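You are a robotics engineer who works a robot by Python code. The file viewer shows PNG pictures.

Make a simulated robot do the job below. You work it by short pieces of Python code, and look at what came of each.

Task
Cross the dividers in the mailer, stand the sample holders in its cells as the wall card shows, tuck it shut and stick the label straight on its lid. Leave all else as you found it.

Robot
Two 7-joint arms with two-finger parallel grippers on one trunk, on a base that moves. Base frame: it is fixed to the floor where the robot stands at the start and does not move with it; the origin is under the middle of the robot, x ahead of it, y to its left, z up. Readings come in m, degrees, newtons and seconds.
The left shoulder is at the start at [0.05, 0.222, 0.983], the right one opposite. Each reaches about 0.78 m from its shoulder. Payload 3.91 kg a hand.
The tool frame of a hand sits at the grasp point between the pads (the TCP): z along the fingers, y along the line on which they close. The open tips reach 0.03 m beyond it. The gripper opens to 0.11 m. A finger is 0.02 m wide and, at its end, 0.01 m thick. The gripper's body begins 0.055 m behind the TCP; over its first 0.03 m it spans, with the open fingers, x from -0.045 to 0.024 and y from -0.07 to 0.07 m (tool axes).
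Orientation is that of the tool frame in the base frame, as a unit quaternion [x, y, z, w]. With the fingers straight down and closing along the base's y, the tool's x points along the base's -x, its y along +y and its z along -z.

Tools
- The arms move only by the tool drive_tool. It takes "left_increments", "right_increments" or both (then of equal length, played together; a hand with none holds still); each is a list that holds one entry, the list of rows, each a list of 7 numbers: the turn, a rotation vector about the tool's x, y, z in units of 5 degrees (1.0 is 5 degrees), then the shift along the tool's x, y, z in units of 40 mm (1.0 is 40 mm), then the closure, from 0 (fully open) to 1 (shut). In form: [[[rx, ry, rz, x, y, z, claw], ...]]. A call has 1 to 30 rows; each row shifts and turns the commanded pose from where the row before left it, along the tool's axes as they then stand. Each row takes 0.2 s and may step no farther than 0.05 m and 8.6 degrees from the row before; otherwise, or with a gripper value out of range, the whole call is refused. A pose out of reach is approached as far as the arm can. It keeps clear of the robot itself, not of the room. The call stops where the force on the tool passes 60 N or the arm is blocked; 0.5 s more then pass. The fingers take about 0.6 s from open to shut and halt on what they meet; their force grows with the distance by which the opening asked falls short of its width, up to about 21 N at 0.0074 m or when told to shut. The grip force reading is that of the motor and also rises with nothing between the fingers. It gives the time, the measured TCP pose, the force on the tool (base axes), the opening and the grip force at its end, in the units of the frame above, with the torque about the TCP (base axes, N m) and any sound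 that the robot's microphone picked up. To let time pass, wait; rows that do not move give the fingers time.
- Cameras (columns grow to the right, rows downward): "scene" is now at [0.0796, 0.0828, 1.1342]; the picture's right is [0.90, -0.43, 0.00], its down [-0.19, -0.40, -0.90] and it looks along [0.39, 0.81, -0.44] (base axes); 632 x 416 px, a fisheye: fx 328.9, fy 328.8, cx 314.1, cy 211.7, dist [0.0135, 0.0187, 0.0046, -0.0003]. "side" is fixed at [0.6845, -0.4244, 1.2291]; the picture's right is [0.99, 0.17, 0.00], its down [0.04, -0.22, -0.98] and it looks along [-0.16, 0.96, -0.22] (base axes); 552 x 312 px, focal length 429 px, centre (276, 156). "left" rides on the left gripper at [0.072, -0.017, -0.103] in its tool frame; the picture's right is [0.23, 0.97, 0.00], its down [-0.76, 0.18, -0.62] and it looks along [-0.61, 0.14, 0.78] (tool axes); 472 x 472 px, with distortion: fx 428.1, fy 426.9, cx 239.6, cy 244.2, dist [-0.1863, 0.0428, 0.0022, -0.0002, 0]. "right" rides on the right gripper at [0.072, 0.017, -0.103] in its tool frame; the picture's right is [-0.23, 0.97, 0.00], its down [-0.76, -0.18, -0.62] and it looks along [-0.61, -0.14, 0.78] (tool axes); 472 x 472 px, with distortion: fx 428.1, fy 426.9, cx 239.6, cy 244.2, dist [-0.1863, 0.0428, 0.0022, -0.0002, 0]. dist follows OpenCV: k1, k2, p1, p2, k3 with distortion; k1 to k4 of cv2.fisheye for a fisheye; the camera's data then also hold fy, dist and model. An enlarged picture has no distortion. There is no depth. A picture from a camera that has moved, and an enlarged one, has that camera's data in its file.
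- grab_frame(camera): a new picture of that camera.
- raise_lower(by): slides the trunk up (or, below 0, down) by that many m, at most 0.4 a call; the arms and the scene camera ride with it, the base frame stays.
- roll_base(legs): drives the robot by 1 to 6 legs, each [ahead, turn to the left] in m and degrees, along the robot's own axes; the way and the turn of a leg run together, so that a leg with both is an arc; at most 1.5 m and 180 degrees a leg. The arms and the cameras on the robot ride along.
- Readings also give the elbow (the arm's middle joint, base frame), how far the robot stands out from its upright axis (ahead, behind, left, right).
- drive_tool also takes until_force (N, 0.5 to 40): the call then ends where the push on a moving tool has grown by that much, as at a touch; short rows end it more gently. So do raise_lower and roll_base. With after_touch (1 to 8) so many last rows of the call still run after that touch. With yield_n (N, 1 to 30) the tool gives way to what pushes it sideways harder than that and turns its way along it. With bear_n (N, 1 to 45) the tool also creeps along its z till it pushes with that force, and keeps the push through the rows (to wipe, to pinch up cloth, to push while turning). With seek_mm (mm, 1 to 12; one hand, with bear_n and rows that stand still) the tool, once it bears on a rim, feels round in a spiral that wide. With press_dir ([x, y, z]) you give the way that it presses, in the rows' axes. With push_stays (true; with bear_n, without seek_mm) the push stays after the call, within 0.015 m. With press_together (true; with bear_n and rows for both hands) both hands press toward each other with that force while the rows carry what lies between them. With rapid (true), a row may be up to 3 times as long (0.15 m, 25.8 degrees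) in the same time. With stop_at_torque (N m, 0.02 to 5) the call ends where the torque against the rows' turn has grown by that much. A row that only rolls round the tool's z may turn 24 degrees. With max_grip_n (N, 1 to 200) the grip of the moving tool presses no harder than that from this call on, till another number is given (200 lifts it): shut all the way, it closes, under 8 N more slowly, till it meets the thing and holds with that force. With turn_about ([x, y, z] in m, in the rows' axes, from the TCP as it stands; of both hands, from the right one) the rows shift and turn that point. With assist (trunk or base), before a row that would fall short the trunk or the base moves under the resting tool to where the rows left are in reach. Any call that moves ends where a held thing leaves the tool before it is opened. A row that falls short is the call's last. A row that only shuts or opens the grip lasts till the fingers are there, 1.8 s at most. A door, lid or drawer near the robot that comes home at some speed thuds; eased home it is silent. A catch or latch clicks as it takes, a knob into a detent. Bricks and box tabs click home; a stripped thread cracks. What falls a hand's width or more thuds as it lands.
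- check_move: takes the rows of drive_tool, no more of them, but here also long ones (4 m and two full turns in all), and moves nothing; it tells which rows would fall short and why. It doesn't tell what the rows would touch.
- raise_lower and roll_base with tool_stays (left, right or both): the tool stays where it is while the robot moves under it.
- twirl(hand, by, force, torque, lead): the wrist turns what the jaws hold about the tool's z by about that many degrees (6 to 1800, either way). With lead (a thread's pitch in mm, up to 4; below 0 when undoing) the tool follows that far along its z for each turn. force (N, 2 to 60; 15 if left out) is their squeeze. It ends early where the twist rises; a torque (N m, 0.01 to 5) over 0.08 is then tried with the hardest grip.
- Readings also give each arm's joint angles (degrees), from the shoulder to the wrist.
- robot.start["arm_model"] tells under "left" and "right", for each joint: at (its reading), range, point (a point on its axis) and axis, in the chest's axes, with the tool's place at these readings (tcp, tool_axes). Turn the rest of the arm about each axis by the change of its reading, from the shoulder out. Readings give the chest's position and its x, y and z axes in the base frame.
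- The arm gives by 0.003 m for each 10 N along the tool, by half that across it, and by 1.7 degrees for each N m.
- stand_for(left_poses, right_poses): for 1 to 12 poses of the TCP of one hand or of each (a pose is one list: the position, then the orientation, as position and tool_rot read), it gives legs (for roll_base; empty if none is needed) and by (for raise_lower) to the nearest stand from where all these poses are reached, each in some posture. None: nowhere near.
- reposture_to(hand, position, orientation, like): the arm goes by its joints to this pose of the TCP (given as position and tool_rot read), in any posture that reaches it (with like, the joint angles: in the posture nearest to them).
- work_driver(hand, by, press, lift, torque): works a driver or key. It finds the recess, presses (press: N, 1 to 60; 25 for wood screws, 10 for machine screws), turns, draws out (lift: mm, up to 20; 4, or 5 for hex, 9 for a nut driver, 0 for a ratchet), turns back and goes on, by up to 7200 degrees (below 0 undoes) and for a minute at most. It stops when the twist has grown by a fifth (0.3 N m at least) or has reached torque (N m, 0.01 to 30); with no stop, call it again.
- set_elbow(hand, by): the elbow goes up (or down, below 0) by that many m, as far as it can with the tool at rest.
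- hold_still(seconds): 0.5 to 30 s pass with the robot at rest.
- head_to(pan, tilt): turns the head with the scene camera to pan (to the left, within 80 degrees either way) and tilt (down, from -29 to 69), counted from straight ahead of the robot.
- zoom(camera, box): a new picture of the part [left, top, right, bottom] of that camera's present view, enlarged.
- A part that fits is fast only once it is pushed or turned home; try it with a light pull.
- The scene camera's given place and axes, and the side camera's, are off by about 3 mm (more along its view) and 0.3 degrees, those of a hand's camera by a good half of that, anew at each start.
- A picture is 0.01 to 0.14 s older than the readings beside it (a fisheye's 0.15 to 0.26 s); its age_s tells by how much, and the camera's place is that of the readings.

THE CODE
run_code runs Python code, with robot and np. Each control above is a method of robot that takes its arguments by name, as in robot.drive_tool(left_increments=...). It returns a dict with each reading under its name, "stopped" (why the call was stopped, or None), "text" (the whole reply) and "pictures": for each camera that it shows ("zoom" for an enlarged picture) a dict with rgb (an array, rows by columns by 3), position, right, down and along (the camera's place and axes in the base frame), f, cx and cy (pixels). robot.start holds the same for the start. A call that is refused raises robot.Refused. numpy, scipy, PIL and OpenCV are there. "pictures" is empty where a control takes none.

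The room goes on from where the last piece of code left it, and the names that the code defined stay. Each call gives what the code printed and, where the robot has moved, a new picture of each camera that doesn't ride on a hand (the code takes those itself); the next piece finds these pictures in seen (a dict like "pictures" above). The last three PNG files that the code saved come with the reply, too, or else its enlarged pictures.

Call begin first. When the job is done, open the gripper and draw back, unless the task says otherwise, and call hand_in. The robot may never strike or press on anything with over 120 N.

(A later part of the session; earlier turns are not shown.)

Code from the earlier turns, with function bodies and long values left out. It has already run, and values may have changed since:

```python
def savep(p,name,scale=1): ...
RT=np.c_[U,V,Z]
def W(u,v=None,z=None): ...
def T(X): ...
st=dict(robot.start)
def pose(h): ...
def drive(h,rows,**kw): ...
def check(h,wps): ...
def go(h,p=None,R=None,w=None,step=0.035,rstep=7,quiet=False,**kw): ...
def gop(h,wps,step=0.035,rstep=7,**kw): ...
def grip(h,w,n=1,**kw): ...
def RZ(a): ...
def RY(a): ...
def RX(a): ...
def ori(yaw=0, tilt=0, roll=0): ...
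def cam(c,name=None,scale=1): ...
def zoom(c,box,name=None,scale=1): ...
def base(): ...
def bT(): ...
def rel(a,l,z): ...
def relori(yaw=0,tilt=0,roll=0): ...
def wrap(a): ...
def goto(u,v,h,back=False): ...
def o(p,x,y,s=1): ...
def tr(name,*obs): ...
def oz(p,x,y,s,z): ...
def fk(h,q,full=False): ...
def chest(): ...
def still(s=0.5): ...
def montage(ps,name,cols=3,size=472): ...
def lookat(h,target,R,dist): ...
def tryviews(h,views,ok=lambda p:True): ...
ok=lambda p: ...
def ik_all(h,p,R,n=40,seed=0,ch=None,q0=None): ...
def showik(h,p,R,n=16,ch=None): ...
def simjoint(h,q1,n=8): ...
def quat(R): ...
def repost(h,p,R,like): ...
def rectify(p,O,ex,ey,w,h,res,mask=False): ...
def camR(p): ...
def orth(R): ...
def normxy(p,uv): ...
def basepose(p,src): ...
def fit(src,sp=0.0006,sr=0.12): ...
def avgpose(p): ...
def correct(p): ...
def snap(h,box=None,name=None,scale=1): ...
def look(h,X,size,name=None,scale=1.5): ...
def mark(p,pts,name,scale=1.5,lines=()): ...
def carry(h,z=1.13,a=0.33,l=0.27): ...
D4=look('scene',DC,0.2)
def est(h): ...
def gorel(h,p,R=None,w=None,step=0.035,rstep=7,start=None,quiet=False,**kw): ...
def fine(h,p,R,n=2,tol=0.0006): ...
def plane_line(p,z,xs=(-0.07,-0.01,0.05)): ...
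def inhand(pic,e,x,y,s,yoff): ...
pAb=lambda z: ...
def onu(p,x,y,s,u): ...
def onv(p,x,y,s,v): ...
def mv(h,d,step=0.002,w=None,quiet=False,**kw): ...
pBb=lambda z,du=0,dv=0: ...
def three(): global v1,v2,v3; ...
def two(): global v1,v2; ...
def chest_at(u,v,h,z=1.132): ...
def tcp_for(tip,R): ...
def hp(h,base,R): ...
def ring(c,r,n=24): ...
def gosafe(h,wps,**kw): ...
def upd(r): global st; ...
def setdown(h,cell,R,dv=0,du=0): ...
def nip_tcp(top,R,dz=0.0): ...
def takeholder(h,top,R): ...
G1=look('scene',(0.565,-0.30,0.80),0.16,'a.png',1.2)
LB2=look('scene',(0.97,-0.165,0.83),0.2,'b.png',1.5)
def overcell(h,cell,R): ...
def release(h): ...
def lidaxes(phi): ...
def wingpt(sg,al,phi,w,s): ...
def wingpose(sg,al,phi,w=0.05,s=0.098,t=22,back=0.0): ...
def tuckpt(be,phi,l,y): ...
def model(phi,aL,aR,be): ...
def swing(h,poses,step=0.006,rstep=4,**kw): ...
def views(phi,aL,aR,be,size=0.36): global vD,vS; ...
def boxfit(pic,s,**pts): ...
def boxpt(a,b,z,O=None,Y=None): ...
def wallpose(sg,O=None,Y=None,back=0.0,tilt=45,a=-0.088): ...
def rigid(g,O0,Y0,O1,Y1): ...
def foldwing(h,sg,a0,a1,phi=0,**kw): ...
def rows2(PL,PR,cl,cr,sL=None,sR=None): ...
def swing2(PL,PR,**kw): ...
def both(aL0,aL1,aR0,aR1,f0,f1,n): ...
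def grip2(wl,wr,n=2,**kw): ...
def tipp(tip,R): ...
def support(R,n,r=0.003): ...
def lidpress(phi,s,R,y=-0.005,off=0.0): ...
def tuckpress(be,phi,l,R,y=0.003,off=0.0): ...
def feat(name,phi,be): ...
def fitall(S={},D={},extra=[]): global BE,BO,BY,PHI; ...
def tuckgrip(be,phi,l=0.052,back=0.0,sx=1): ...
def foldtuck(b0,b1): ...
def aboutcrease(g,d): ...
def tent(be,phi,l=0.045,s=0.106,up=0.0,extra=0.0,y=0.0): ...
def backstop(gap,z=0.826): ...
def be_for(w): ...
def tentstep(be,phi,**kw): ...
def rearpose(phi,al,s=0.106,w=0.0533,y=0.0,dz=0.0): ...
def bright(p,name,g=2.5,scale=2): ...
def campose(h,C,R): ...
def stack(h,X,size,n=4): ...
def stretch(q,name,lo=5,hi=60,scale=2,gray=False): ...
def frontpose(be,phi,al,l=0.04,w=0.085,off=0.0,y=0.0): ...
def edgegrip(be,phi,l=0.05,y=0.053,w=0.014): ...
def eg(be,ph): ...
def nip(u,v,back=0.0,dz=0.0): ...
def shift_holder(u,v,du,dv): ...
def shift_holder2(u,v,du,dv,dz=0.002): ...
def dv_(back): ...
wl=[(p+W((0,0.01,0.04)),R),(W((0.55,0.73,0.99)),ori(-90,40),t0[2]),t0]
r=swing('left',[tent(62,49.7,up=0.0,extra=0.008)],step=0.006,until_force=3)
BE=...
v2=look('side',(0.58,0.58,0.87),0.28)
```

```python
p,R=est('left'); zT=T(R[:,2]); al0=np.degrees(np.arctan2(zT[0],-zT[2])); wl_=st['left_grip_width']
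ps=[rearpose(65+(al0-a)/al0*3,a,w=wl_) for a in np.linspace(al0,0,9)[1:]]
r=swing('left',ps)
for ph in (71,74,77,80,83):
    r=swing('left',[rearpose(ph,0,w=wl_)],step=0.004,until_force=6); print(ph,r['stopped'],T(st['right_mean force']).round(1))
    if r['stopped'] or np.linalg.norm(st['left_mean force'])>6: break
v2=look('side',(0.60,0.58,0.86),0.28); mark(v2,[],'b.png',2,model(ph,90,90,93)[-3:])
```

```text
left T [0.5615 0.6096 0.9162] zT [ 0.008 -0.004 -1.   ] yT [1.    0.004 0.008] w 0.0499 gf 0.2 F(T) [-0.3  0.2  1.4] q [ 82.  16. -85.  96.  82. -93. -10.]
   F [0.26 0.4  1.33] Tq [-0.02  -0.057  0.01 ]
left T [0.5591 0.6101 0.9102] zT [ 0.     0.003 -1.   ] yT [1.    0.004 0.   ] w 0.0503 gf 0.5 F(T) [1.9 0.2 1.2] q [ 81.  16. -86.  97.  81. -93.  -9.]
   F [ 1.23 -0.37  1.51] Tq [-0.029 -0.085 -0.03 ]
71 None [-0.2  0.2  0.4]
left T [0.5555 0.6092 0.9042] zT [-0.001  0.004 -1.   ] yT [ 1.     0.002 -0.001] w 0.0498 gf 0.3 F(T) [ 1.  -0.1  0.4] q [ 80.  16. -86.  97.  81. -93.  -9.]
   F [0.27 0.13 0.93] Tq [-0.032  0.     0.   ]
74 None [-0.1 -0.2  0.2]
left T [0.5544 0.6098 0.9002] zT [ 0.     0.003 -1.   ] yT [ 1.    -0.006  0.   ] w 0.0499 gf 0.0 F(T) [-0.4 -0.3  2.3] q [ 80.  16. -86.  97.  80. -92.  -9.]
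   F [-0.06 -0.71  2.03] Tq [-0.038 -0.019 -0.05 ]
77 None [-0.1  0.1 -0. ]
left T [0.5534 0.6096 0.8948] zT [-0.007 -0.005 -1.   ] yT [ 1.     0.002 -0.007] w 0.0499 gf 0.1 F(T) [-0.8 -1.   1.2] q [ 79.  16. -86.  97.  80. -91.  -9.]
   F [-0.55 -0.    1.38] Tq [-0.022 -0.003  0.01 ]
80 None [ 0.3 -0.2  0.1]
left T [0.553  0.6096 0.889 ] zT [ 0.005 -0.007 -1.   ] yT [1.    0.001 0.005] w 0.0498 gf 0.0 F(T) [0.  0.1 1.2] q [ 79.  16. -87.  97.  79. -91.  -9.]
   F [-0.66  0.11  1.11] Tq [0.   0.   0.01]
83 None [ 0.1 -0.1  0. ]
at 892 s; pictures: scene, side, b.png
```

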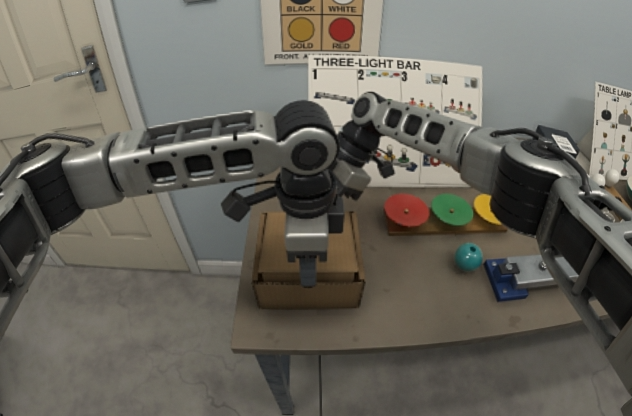

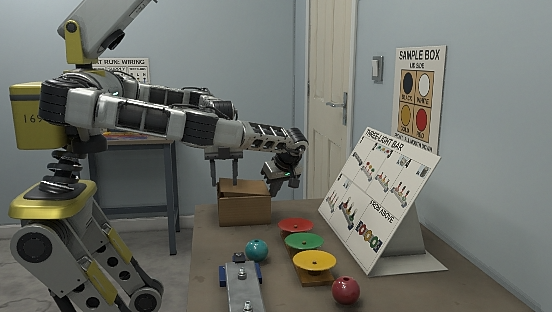

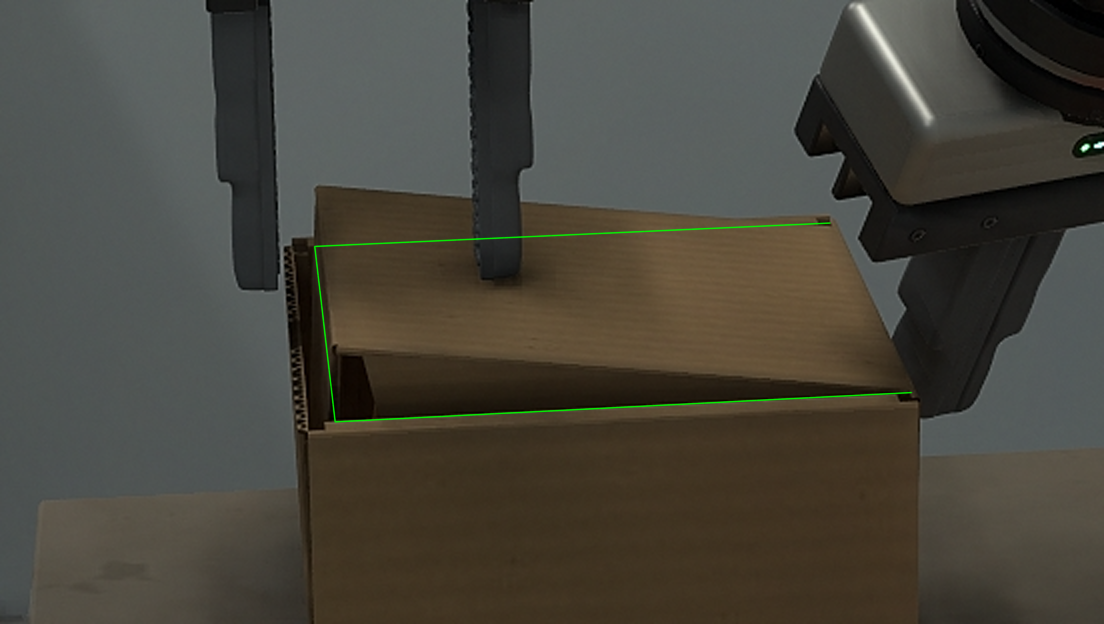

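```python
for ph in (86,88,89,90,90.7):
    r=swing('left',[rearpose(ph,0,w=wl_)],step=0.002,until_force=7); print(ph,r['stopped'],[l for l in r['text'].split('\n') if 'sound' in l.lower() or 'click' in l.lower()])
    if r['stopped'] or np.linalg.norm(st['left_mean force'])>7: break
v2=look('side',(0.60,0.58,0.85),0.22,'b.png',2)
```

```text
left T [0.5531 0.6101 0.8829] zT [ 0.002  0.004 -1.   ] yT [1.    0.002 0.002] w 0.0498 gf 0.0 F(T) [-0.2  0.4  1.6] q [ 78.  16. -88.  97.  78. -91.  -9.]
   F [-0.12 -0.14  1.66] Tq [-0.019 -0.025 -0.01 ]
86 None []
left T [0.5511 0.6102 0.8791] zT [-0.004  0.002 -1.   ] yT [ 1.    -0.008 -0.004] w 0.05 gf 0.4 F(T) [0.1 0.3 0.6] q [ 78.  16. -89.  97.  79. -90.  -9.]
   F [0.68 0.1  1.06] Tq [ 0.015 -0.079 -0.01 ]
88 None []
left T [0.5521 0.6089 0.879 ] zT [-0.001  0.004 -1.   ] yT [ 1.     0.004 -0.001] w 0.0504 gf 0.2 F(T) [-0.3  0.6  0.7] q [ 78.  16. -89.  97.  79. -90.  -8.]
   F [0.76 0.5  1.19] Tq [ 0.085 -0.061  0.04 ]
89 None []
left T [0.5511 0.6092 0.8758] zT [-0.001 -0.006 -1.   ] yT [ 1.     0.004 -0.001] w 0.0499 gf 0.0 F(T) [-0.5  0.2  1.8] q [ 78.  16. -89.  97.  78. -89.  -9.]
   F [-0.64 -0.07  1.5 ] Tq [0.041 0.028 0.01 ]
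90 None []
left T [0.5513 0.6071 0.8745] zT [-0.002  0.003 -1.   ] yT [ 1.    -0.003 -0.002] w 0.0501 gf 0.0 F(T) [0.5 0.6 0.1] q [ 78.  16. -89.  96.  78. -89.  -9.]
   F [-0.69  0.42  0.49] Tq [-0.006  0.013  0.01 ]
90.7 None []
at 898 s; pictures: scene, side, b.png
```

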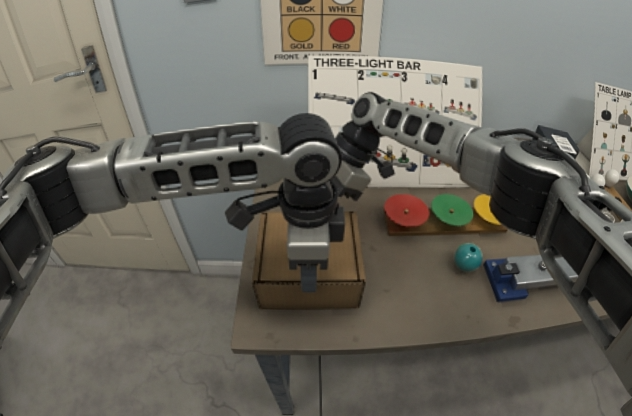

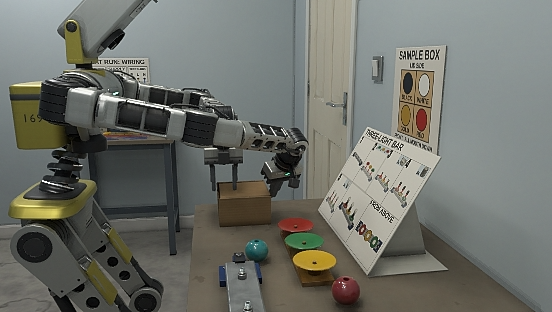

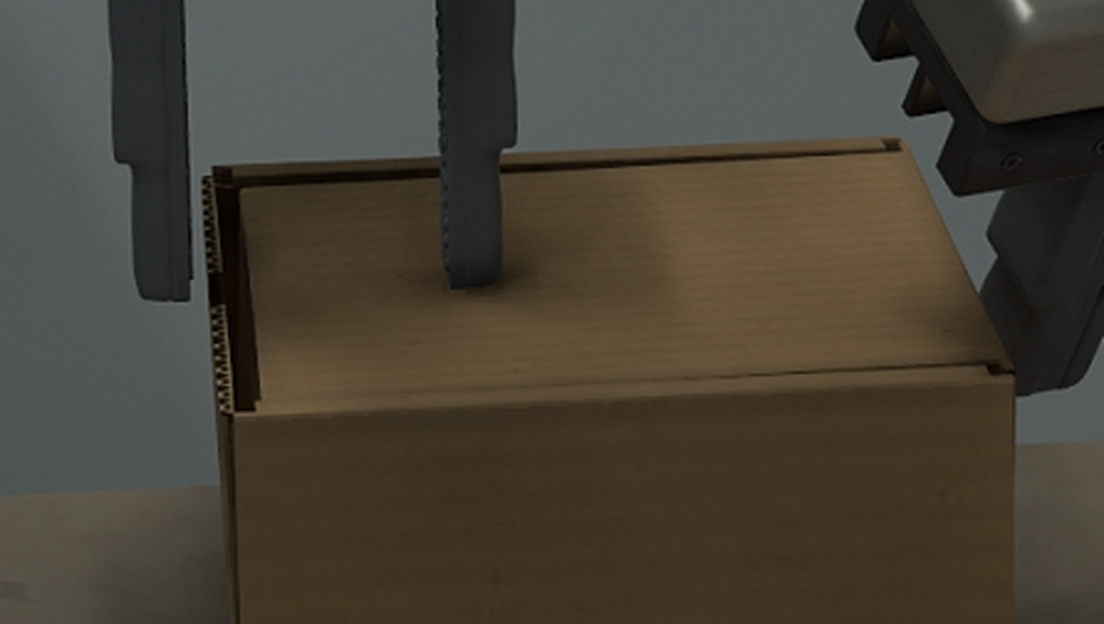

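```python
for i in range(6):
    r=mv('left',(0,0,-0.001),step=0.001,quiet=True); t1=r['text']; r2=still()
    print(T(est('left')[0]).round(4),'F',T(st['left_mean force']).round(1),[l for l in t1.split('\n') if 'sound' in l.lower() or 'click' in l.lower() or 'heard' in l.lower()])
    if st['left_mean force'][2]>4.5: break
print(t1)
v2=look('side',(0.60,0.58,0.85),0.22,'b.png',2)
```

```text
[0.5524 0.6081 0.8743] F [-0.1 -0.2  1.8] []
[0.5517 0.6083 0.8731] F [0.2 0.  1.4] []
[0.5517 0.6083 0.8731] F [-0.2  0.3  2.8] []
[0.5517 0.6084 0.8733] F [-0.7  0.9  4.6] []
t: 901.3
left_position: [0.3237, 0.7549, 0.874]
left_tool_rot: [0.582, 0.813, 0.001, -0.001]
left_wrist_force: [-1.4, 0.1, 4.7]
left_torque: [0.04, -0.07, 0.04]
left_grip_width: 0.0498
left_finger_force: 0.0
left_joint angles: [77.7, 15.9, -89.1, 96.4, 77.8, -89.0, -9.1]
left_elbow: [0.1705, 0.9994, 1.0688]
right_position: [0.4705, 0.7892, 0.8465]
right_tool_rot: [0.877, -0.39, -0.258, -0.116]
right_wrist_force: [0.6, 0.5, -0.1]
right_torque: [-0.01, 0.02, 0.02]
right_grip_width: 0.0
right_finger_force: 16.1
right_joint angles: [77.8, 5.1, -93.5, 35.0, 120.5, -75.7, -91.3]
right_elbow: [0.3382, 0.5143, 1.0726]
left joints allow a turn about the tool's z of: [160.0, -190.0]
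trunk travel left (down, up): [-0.375, 0.107]
robot x, y, heading: [-0.0534, 0.6213, 18.3]
stands out: [0.642, 0.293, 0.336, 0.293]
chest position: [-0.0567, 0.6249, 1.1346]
chest axes: [[0.9496, 0.3134, 0.0003], [-0.3134, 0.9496, 0.0], [-0.0003, -0.0001, 1.0]]
head pan, tilt: [0.0, 44.9]
at 902 s; pictures: scene, side, b.png
```

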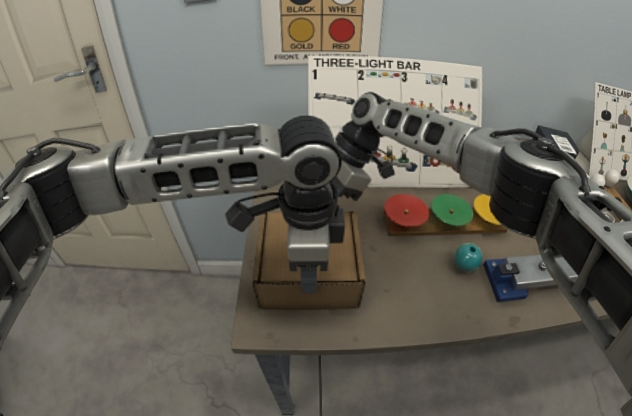

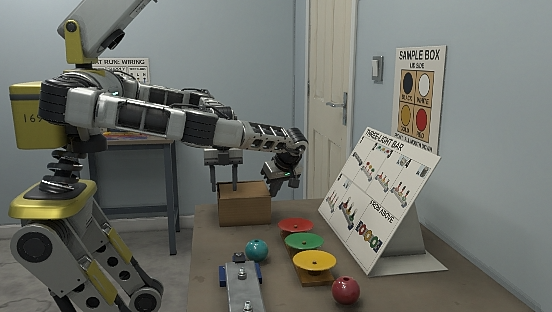

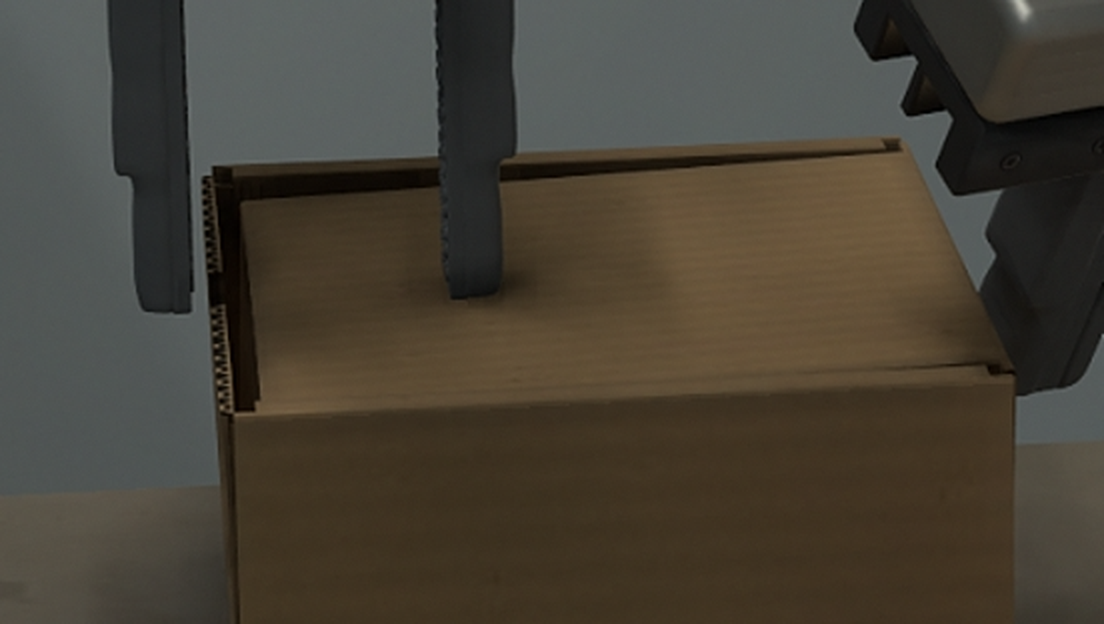

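```python
mv('left',(0,0,0.012),step=0.003); mv('left',(0,0.0,0.06),step=0.02)
p,R=pose('right')
gosafe('right',[(p+W((0.012,-0.005,0.03)),R),(p+W((0.012,-0.06,0.10)),R),(W((0.6,0.36,1.02)),ori(60,10))],step=0.03,rstep=6)
p,R=pose('left'); gosafe('left',[(W((0.52,0.80,1.02)),ori(-60,5))],step=0.03)
still(3)
v2=look('side',(0.60,0.58,0.85),0.22,'b.png',2)
vS=look('scene',(0.61,0.61,0.83),0.24,'a.png',1.6)
```

```text
left T [0.5525 0.6085 0.8816] zT [-0.001  0.002 -1.   ] yT [ 1.    -0.006 -0.001] w 0.0498 gf 0.0 F(T) [ 0.2  0.  -0.4] q [ 78.  16. -88.  97.  79. -90.  -9.]
left T [0.5531 0.61   0.9423] zT [ 0.  0. -1.] yT [ 1.    -0.006  0.   ] w 0.0498 gf 0.1 F(T) [ 0.1  0.3 -0.4] q [ 84.  16. -83.  98.  85. -96.  -8.]
right T [0.5995 0.3602 1.0207] zT [ 0.088  0.154 -0.984] yT [-0.863  0.505  0.002] w 0.0 gf 16.1 F(T) [ 0.3  0.1 -0.5] q [ 109.   57. -100.  103.  104.  -84.  -15.]
left T [0.5202 0.7995 1.0199] zT [ 0.05  -0.08  -0.995] yT [0.866 0.499 0.003] w 0.0498 gf 0.0 F(T) [ 0.  -0.2 -0.1] q [  88.   56.  -71.  122.   97. -100.    8.]
at 912 s; pictures: scene, side, b.png, a.png
```

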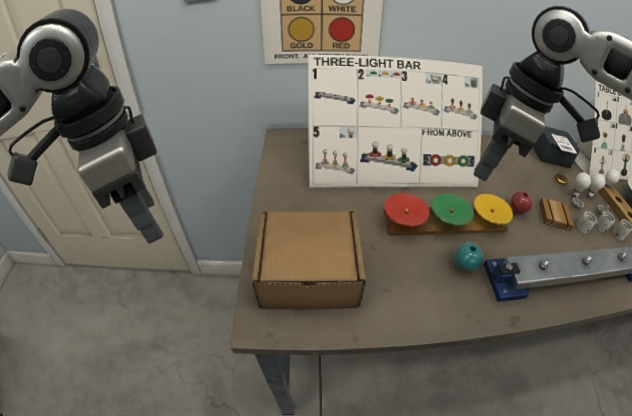

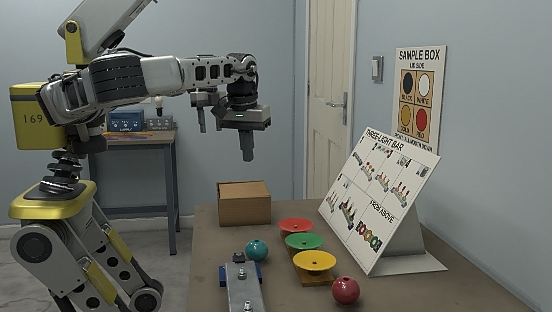

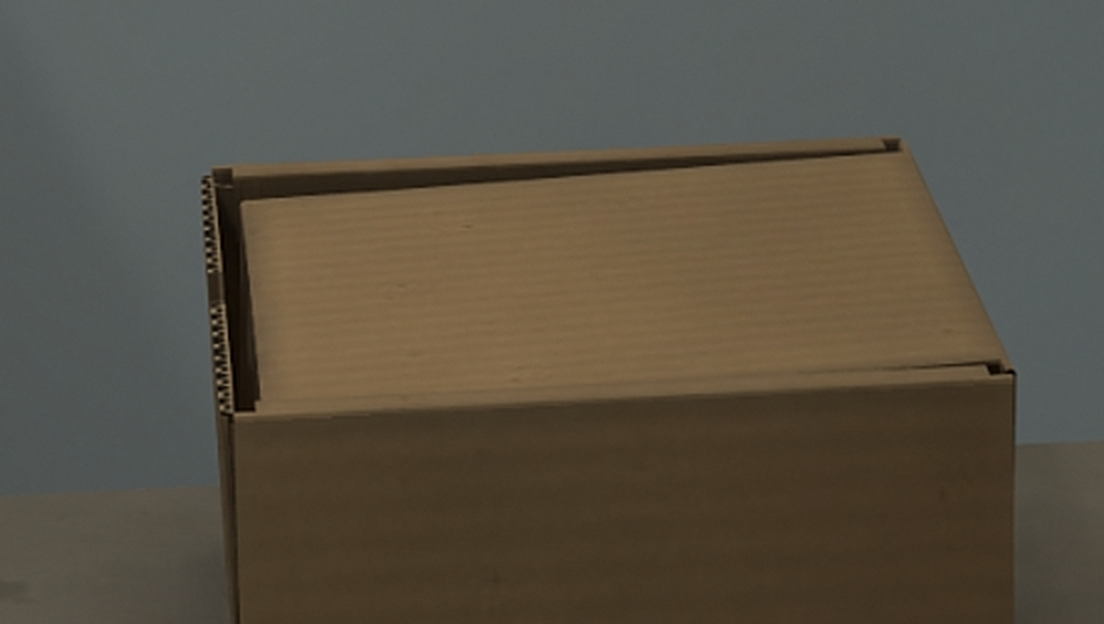

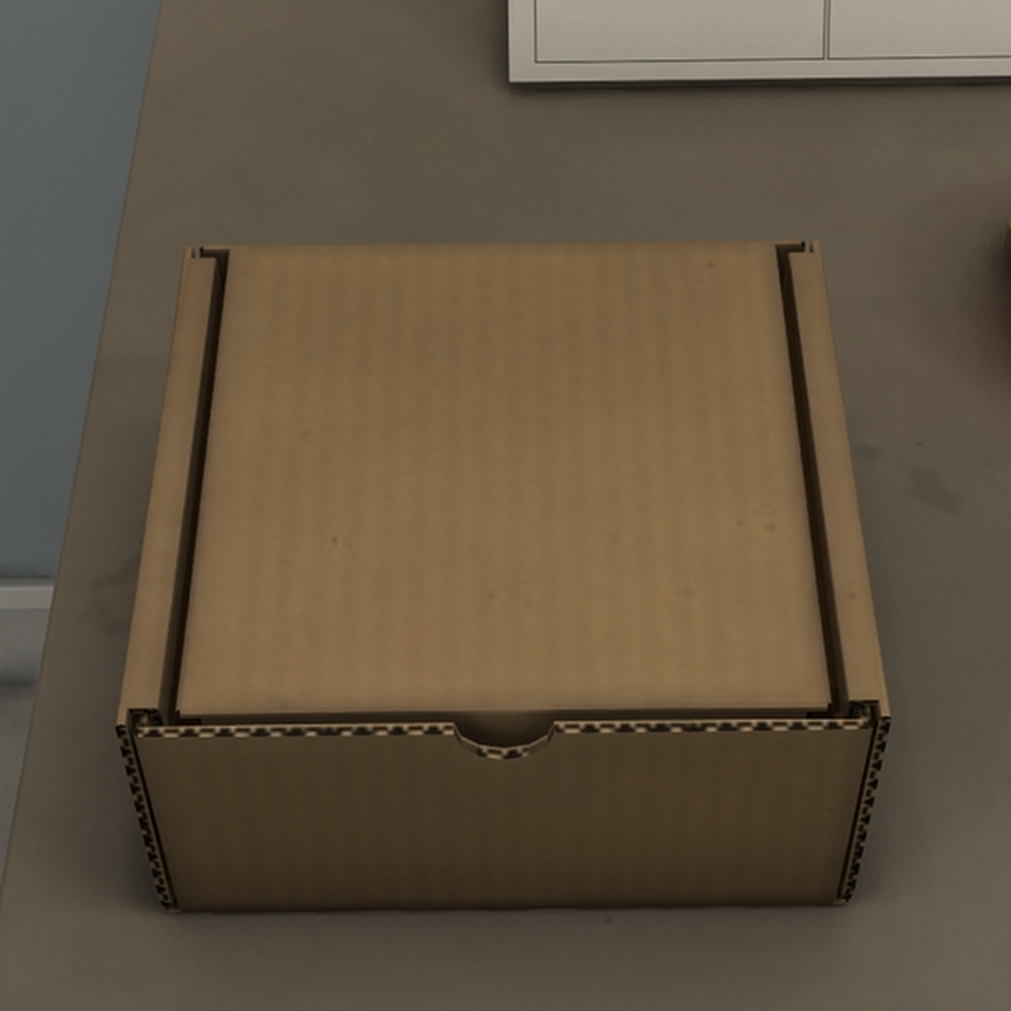

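```python
SHUT=vS
BO,BY=boxfit(vS,1.6,FLo=(115,727),FRo=(891,719),BRo=(818,241),BLo=(187,247))
savep(LB2,'a.png',1.5); savep(G1,'b.png',1.5); savep(D4,'c.png',1.5)
```

```text
box hinge mid [0.6814 0.6078] yaw -0.2 centre [0.6074 0.608 ] res mm [1.5 1.6 1.6 1.5]
at 912 s; pictures: a.png, b.png, c.png
```

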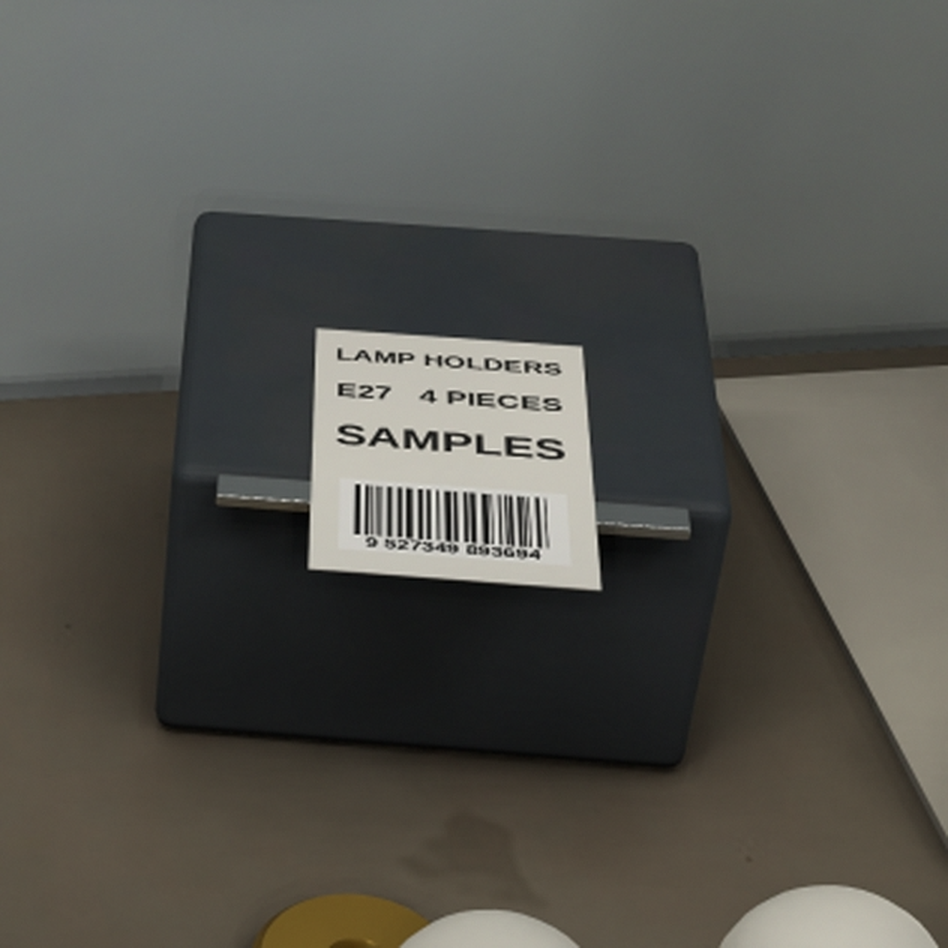

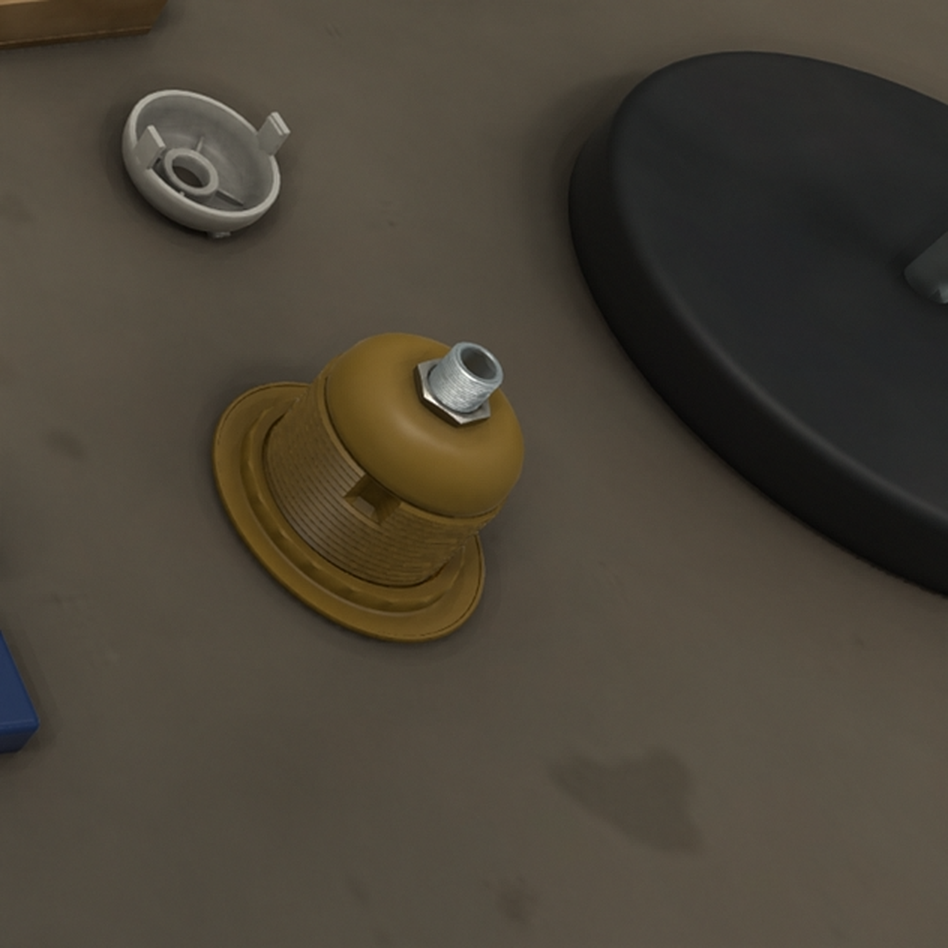

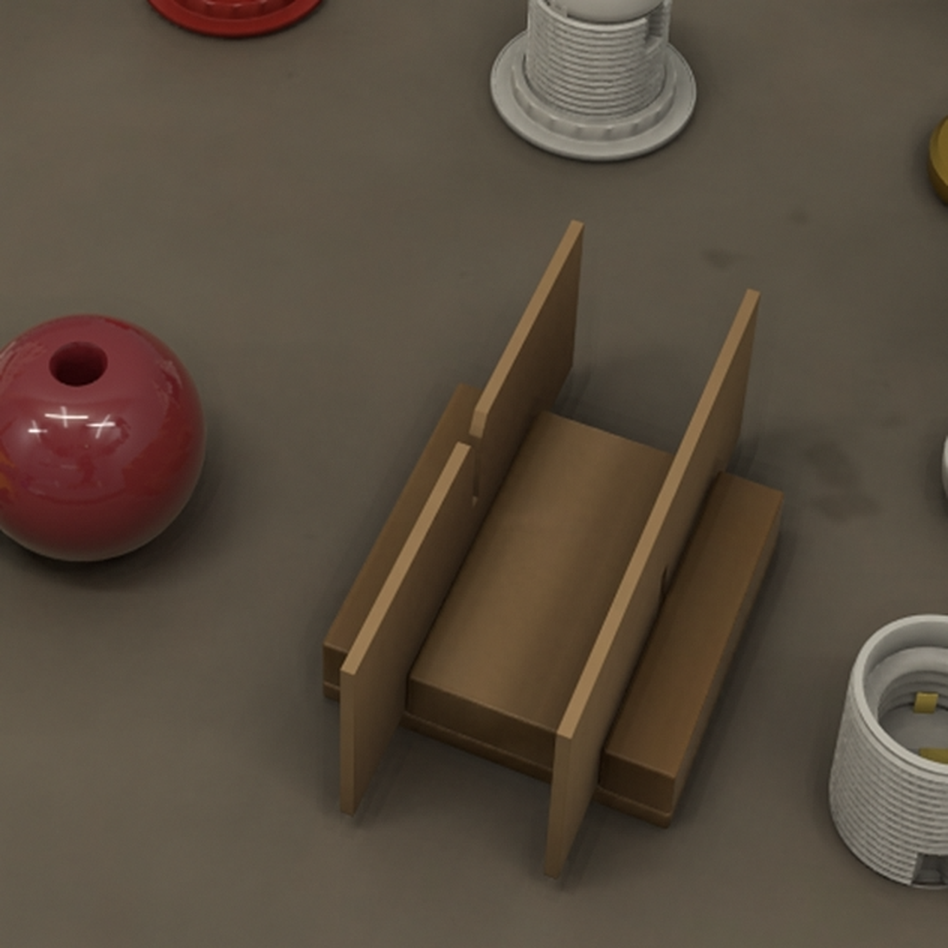

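```python
carry('left'); carry('right')
upd(robot.head_to(pan=-45,tilt=25))
LB3=look('scene',(0.96,-0.16,0.83),0.25,'a.png',1.5)
wide=look('scene',(0.88,-0.14,0.8),0.7,'b.png',1.5)
```

```text
left T [0.4847 0.8716 1.1305] zT [-0.004 -0.001 -1.   ] yT [ 0.008  1.    -0.001] w 0.0498 gf 0.1 F(T) [-0.4 -0.2 -0.5] q [ 115.   64.  -80.  117.  116. -113.   60.]
right T [0.4793 0.3314 1.1318] zT [ 0.006 -0.001 -1.   ] yT [ 0.014  1.    -0.001] w 0.0 gf 16.6 F(T) [-0.4  0.  -0.1] q [ 132.   65. -100.  116.  119. -108.   54.]
at 918 s; pictures: scene, side, a.png, b.png
```

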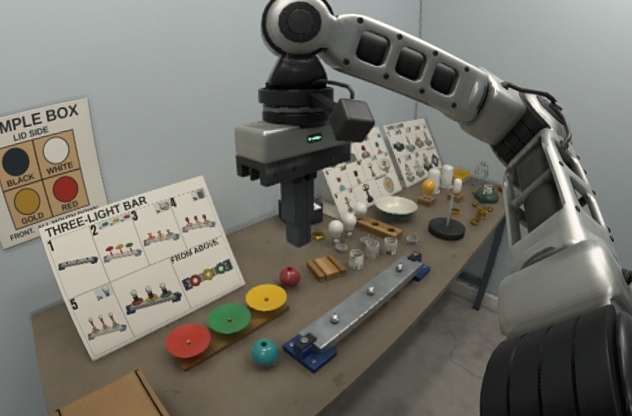

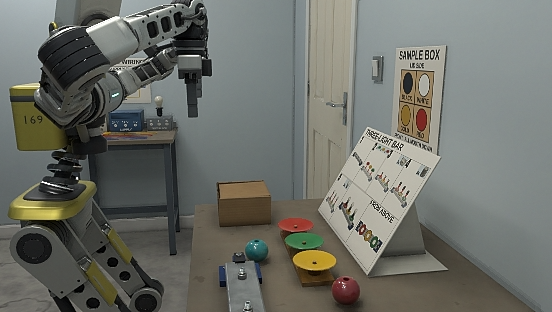

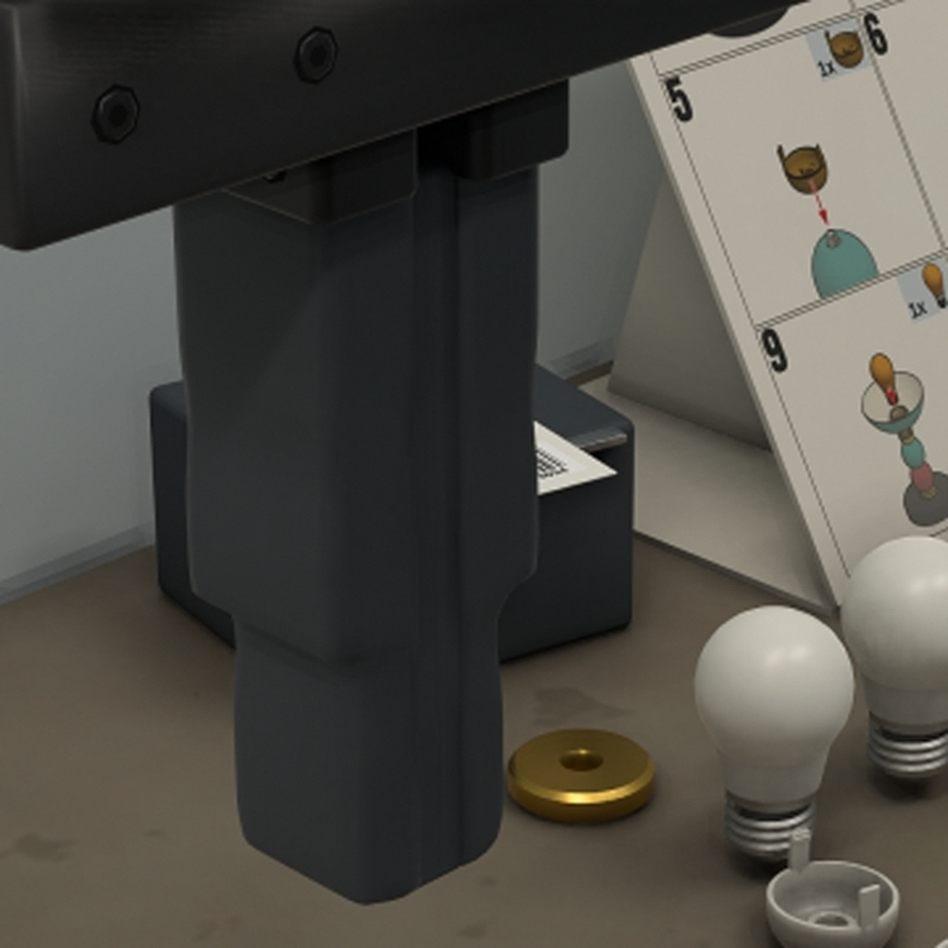

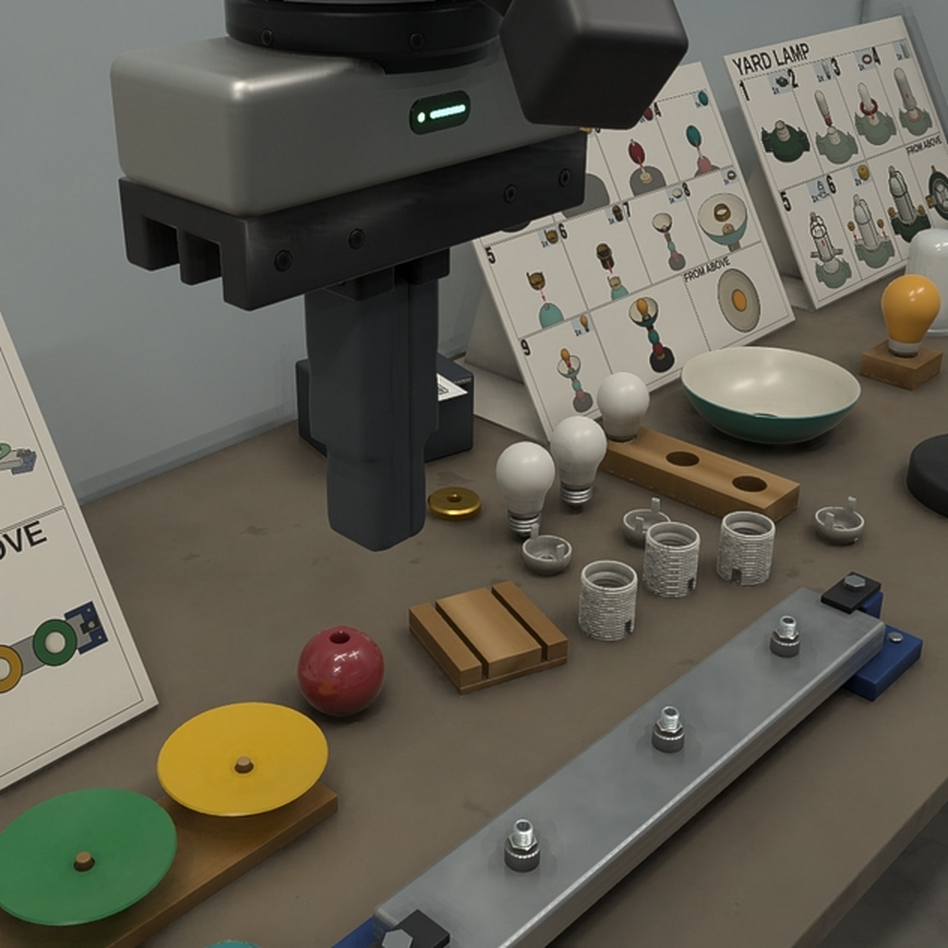

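```python
tr('BR',o(LB3,617,472,1.5),o(LB2,602,590,1.5))
tr('bar R',o(LB3,627,437,1.5),o(LB2,690,525,1.5))
tr('bulb1 top',o(LB3,775,606,1.5),o(LB2,492,910,1.5)); tr('bulb2 top',o(LB3,917,537,1.5),o(LB2,828,885,1.5))
print(oz(LB3,582,762,1.5,0.768),oz(LB3,770,848,1.5,0.762),oz(LB3,910,765,1.5,0.762))
u0,v0,h0=bT()
upd(robot.roll_base(legs=[[-0.07,0]])); base()
goto(0.08,-0.05,0)
upd(robot.roll_base(legs=[[0.1,0]])); base()
upd(robot.head_to(pan=-8,tilt=35))
LB4=look('scene',(0.96,-0.16,0.83),0.25,'a.png',1.5)
wide=look('scene',(0.88,-0.14,0.8),0.7,'b.png',1.5)
```

```text
BR [ 0.9182 -0.1836  0.8365] err mm [0.1 0.1]
bar R [ 0.9378 -0.2086  0.8352] err mm [1. 1.]
bulb1 top [ 0.8138 -0.1329  0.847 ] err mm [2.3 2.3]
bulb2 top [ 0.8126 -0.1939  0.8478] err mm [2.5 2.5]
[ 0.8854 -0.1337  0.768 ] [ 0.8185 -0.1421  0.762 ] [ 0.8203 -0.2089  0.762 ]
base T [0.0792 0.6115] hd -0.5 chest z 1.1314 out [0.378, 0.293, 0.546, 0.548]
legs [[0.0, -89.432], [0.662, 0.0], [0.0, 89.932]] took 11.2
base T [ 0.0787 -0.0519] hd 1.8999999999999986 chest z 1.1292 out [0.379, 0.293, 0.547, 0.548]
base T [ 0.1811 -0.0486] hd 1.8999999999999986 chest z 1.1297 out [0.379, 0.293, 0.547, 0.548]
at 934 s; pictures: scene, side, a.png, b.png
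```

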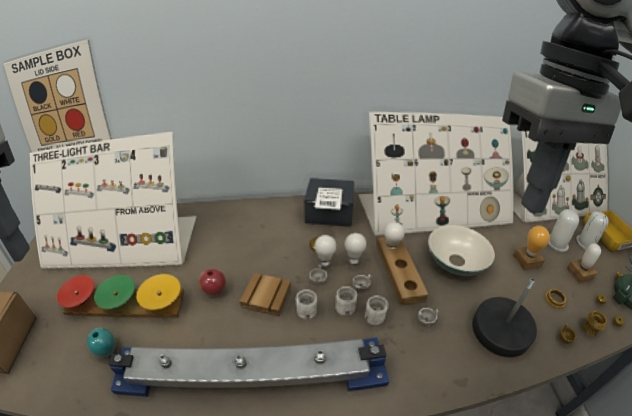

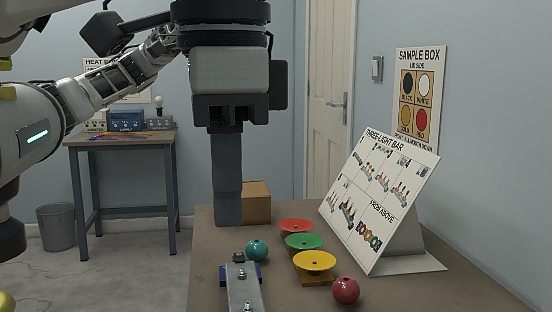

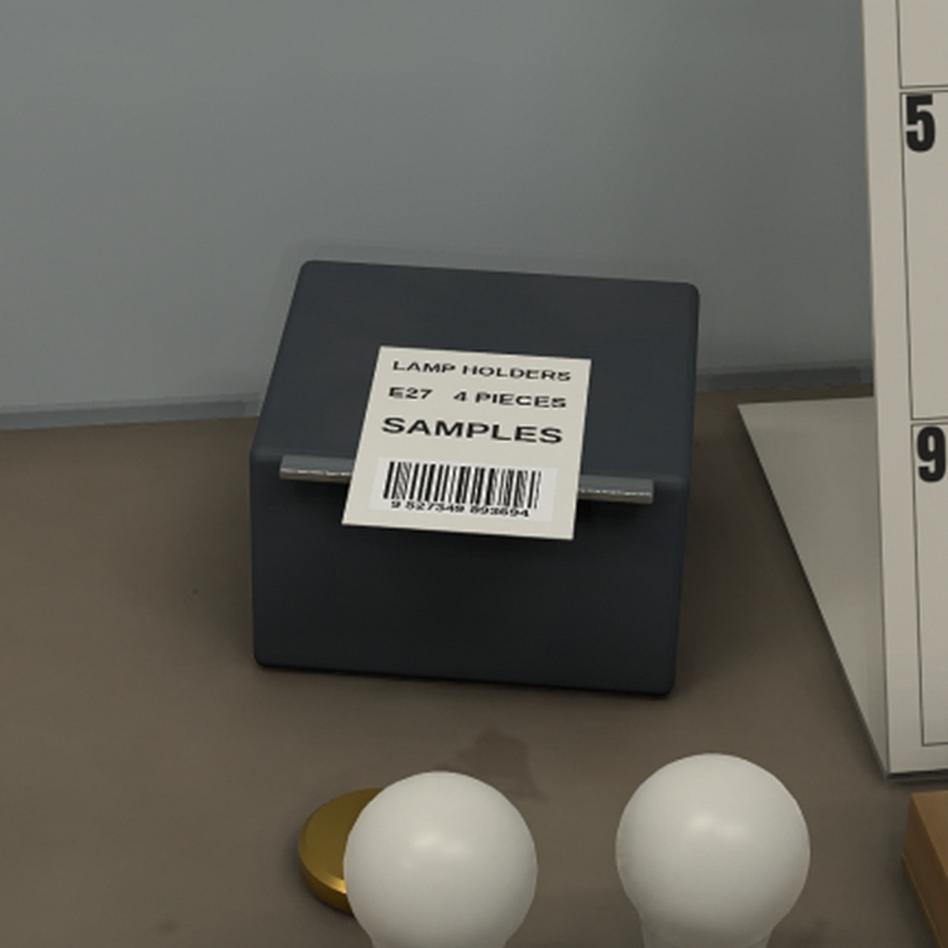

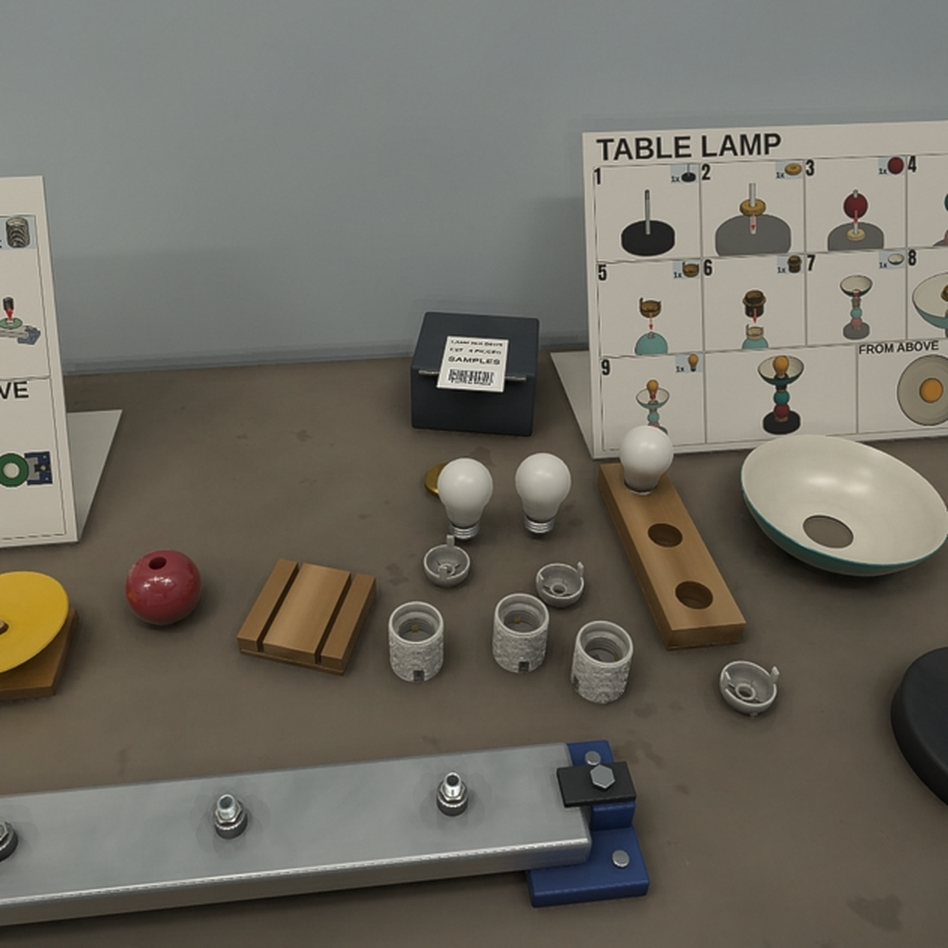

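```python
cn=dict(TL=((381,346),(317,328)),TR=((590,359),(583,346)),BL=((342,524),(308,569)),BR=((573,540),(602,590)))
tr('BR3',o(LB3,617,472,1.5),o(LB2,602,590,1.5),o(LB4,573,540,1.5))
LC={}
for k,(a,b) in cn.items():
    LC[k]=oz(LB4,*a,1.5,0.8365); print(k,LC[k].round(4),oz(LB2,*b,1.5,0.8365).round(4))
print('size',np.linalg.norm(LC['TL']-LC['TR']),np.linalg.norm(LC['BL']-LC['BR']),np.linalg.norm(LC['TL']-LC['BL']),np.linalg.norm(LC['TR']-LC['BR']))
d=LC['TL']+LC['TR']-LC['BL']-LC['BR']; print('yaw',np.degrees(np.arctan2(d[1],d[0])))
print('bar front top',oz(LB4,281,470,1.5,0.836).round(4),oz(LB4,653,494,1.5,0.836).round(4))
print('block front top',oz(LB4,251,457,1.5,0.835).round(4),oz(LB4,690,484,1.5,0.835).round(4),'back',oz(LB4,302,260,1.5,0.835).round(4),oz(LB4,698,283,1.5,0.835).round(4))
print('block bottom',oz(LB4,256,663,1.5,0.76).round(4),oz(LB4,673,696,1.5,0.76).round(4))
b1c=tr('bulb1 c',o(LB4,441,869,1.5),o(LB3,774,684,1.5)); b2c=tr('bulb2 c',o(LB4,713,850,1.5),o(LB3,918,612,1.5))
print('r',97/1.5/LB4['f']*np.linalg.norm(W(b1c)-LB4['position']))
print('card L bottom',oz(wide,592,457,1.5,0.76),'card3 R bottom',oz(wide,78,541,1.5,0.76),'foot',oz(wide,122,411,1.5,0.76),'red ball',oz(wide,163,586,1.5,0.787),'rack',oz(wide,281,560,1.5,0.78),oz(wide,375,574,1.5,0.78))
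print('table back',oz(wide,250,368,1.5,0.76))
```

```text
BR3 [ 0.9174 -0.183   0.8367] err mm [0.4 0.5 0.7]
TL [ 1.018  -0.145   0.8365] [ 1.0194 -0.1462  0.8365]
TR [ 1.0047 -0.2028  0.8365] [ 1.0058 -0.2043  0.8365]
BL [ 0.93   -0.1244  0.8365] [ 0.9315 -0.1252  0.8365]
BR [ 0.9165 -0.1826  0.8365] [ 0.9181 -0.1836  0.8365]
size 0.059268650490629786 0.05978237418364658 0.09034850239666742 0.09044664720901364
yaw -13.033891000051561
bar front top [ 0.9579 -0.111   0.836 ] [ 0.936  -0.2073  0.836 ]
block front top [ 0.9666 -0.1037  0.835 ] [ 0.9412 -0.2184  0.835 ] back [ 1.0726 -0.1277  0.835 ] [ 1.0465 -0.2426  0.835 ]
block bottom [ 0.9741 -0.1045  0.76  ] [ 0.9463 -0.2198  0.76  ]
bulb1 c [ 0.8124 -0.1346  0.8201] err mm [0.4 0.4]
bulb2 c [ 0.8118 -0.198   0.8203] err mm [0.2 0.2]
r 0.022430695816022053
card L bottom [ 0.9091 -0.2704  0.76  ] card3 R bottom [0.8454 0.1886 0.76  ] foot [1.0329 0.1886 0.76  ] red ball [0.7609 0.1007 0.787 ] rack [0.7854 0.0148 0.78  ] [ 0.7627 -0.0582  0.78  ]
table back [1.1009 0.0643 0.76  ]
at 934 s; pictures: none, as the robot has not moved
```

```python
LF=np.array([0.9235,-0.1538,0.8365]); LY=-13.1
def labgrip(psi,a=0.013,b=0.005,back=0.0,dz=0.0,pitch=0.0):
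    Rz=RZ(LY); tip=LF+Rz@np.array([a,b,dz])
    z=RZ(psi)@RY(pitch)@np.array([1.,0,0]); y=RZ(psi)@RY(pitch)@np.array([0,0,-1.]); x=np.cross(y,z)
    R=RT@np.c_[x,y,z]; return tipp(tip-back*z,R)
OBS={'ball':((0.761,0.1007,0.787),0.027),'b1':((0.8124,-0.1346,0.820),0.0225),'b2':((0.8118,-0.198,0.820),0.0225),'rack':((0.775,0.0,0.76),0.025),'hb1':((0.68,-0.08,0.78),0.03),'hb2':((0.68,-0.16,0.78),0.03)}
def segd(P,A,B):
    d=B-A; t=np.clip((P-A)@d/(d@d),0,1); return np.linalg.norm(P-A-t*d)
def margins(h,q,ch=None):
    c,Rc=chest() if ch is None else ch
    p,R,pts=fk(h,q,True); p=T(c+Rc@p); R=RT.T@Rc@R; E=T(c+Rc@pts[3]); Wr=p-0.19*R[:,2]
    out={}
    for k,(C,r) in OBS.items():
        C=np.array(C); loc=R.T@(C-p)
        box=np.linalg.norm(np.maximum(np.maximum(np.array([-0.047,-0.058,-0.15])-loc,loc-np.array([0.026,0.058,-0.055])),0))
        camc=np.array([0.081,-0.019 if h=='left' else 0.019,-0.114])
        out[k]=int(1000*(min(segd(C,E,Wr)-0.047,np.linalg.norm(C-Wr)-0.06,box,segd(loc,camc,np.array([0.04,-0.01,-0.14]))-0.024)-r))
    return out,E.round(3),Wr.round(3)
print(T(labgrip(-55,pitch=5)[1][:,2]),T(labgrip(-55)[1][:,0]))
q0=[60,30,-40,60,120,-50,0]
for psi in (-50,-56,-62):
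  for bv in (-0.05,-0.2,-0.3):
    ch=chest_at(0.265,bv,0,1.132)
    for q in ik_all('left',*labgrip(psi),n=6,ch=ch):
        if q[5]<0: print(psi,bv,q.round(),margins('left',q,ch))
```

```text
[ 0.5714 -0.816  -0.0872] [-0.8192 -0.5736  0.    ]
-50 -0.05 [ 58. -16.  44.   2.  75. -43. -46.] ({'ball': 16, 'b1': 14, 'b2': 67, 'rack': -4, 'hb1': 71, 'hb2': 89}, array([0.568, 0.103, 0.989]), array([0.796, 0.017, 0.836]))
-50 -0.05 [  61.   -8. -108.   16. -124.  -38.  -58.] ({'ball': 16, 'b1': 15, 'b2': 67, 'rack': -3, 'hb1': 71, 'hb2': 89}, array([0.567, 0.112, 0.985]), array([0.796, 0.017, 0.837]))
-50 -0.3 [ 44.   1.  33.  34.  73. -70. -17.] ({'ball': 16, 'b1': 15, 'b2': 67, 'rack': -3, 'hb1': 37, 'hb2': 89}, array([ 0.535, -0.063,  0.931]), array([0.796, 0.017, 0.836]))
at 934 s; pictures: none, as the robot has not moved
```

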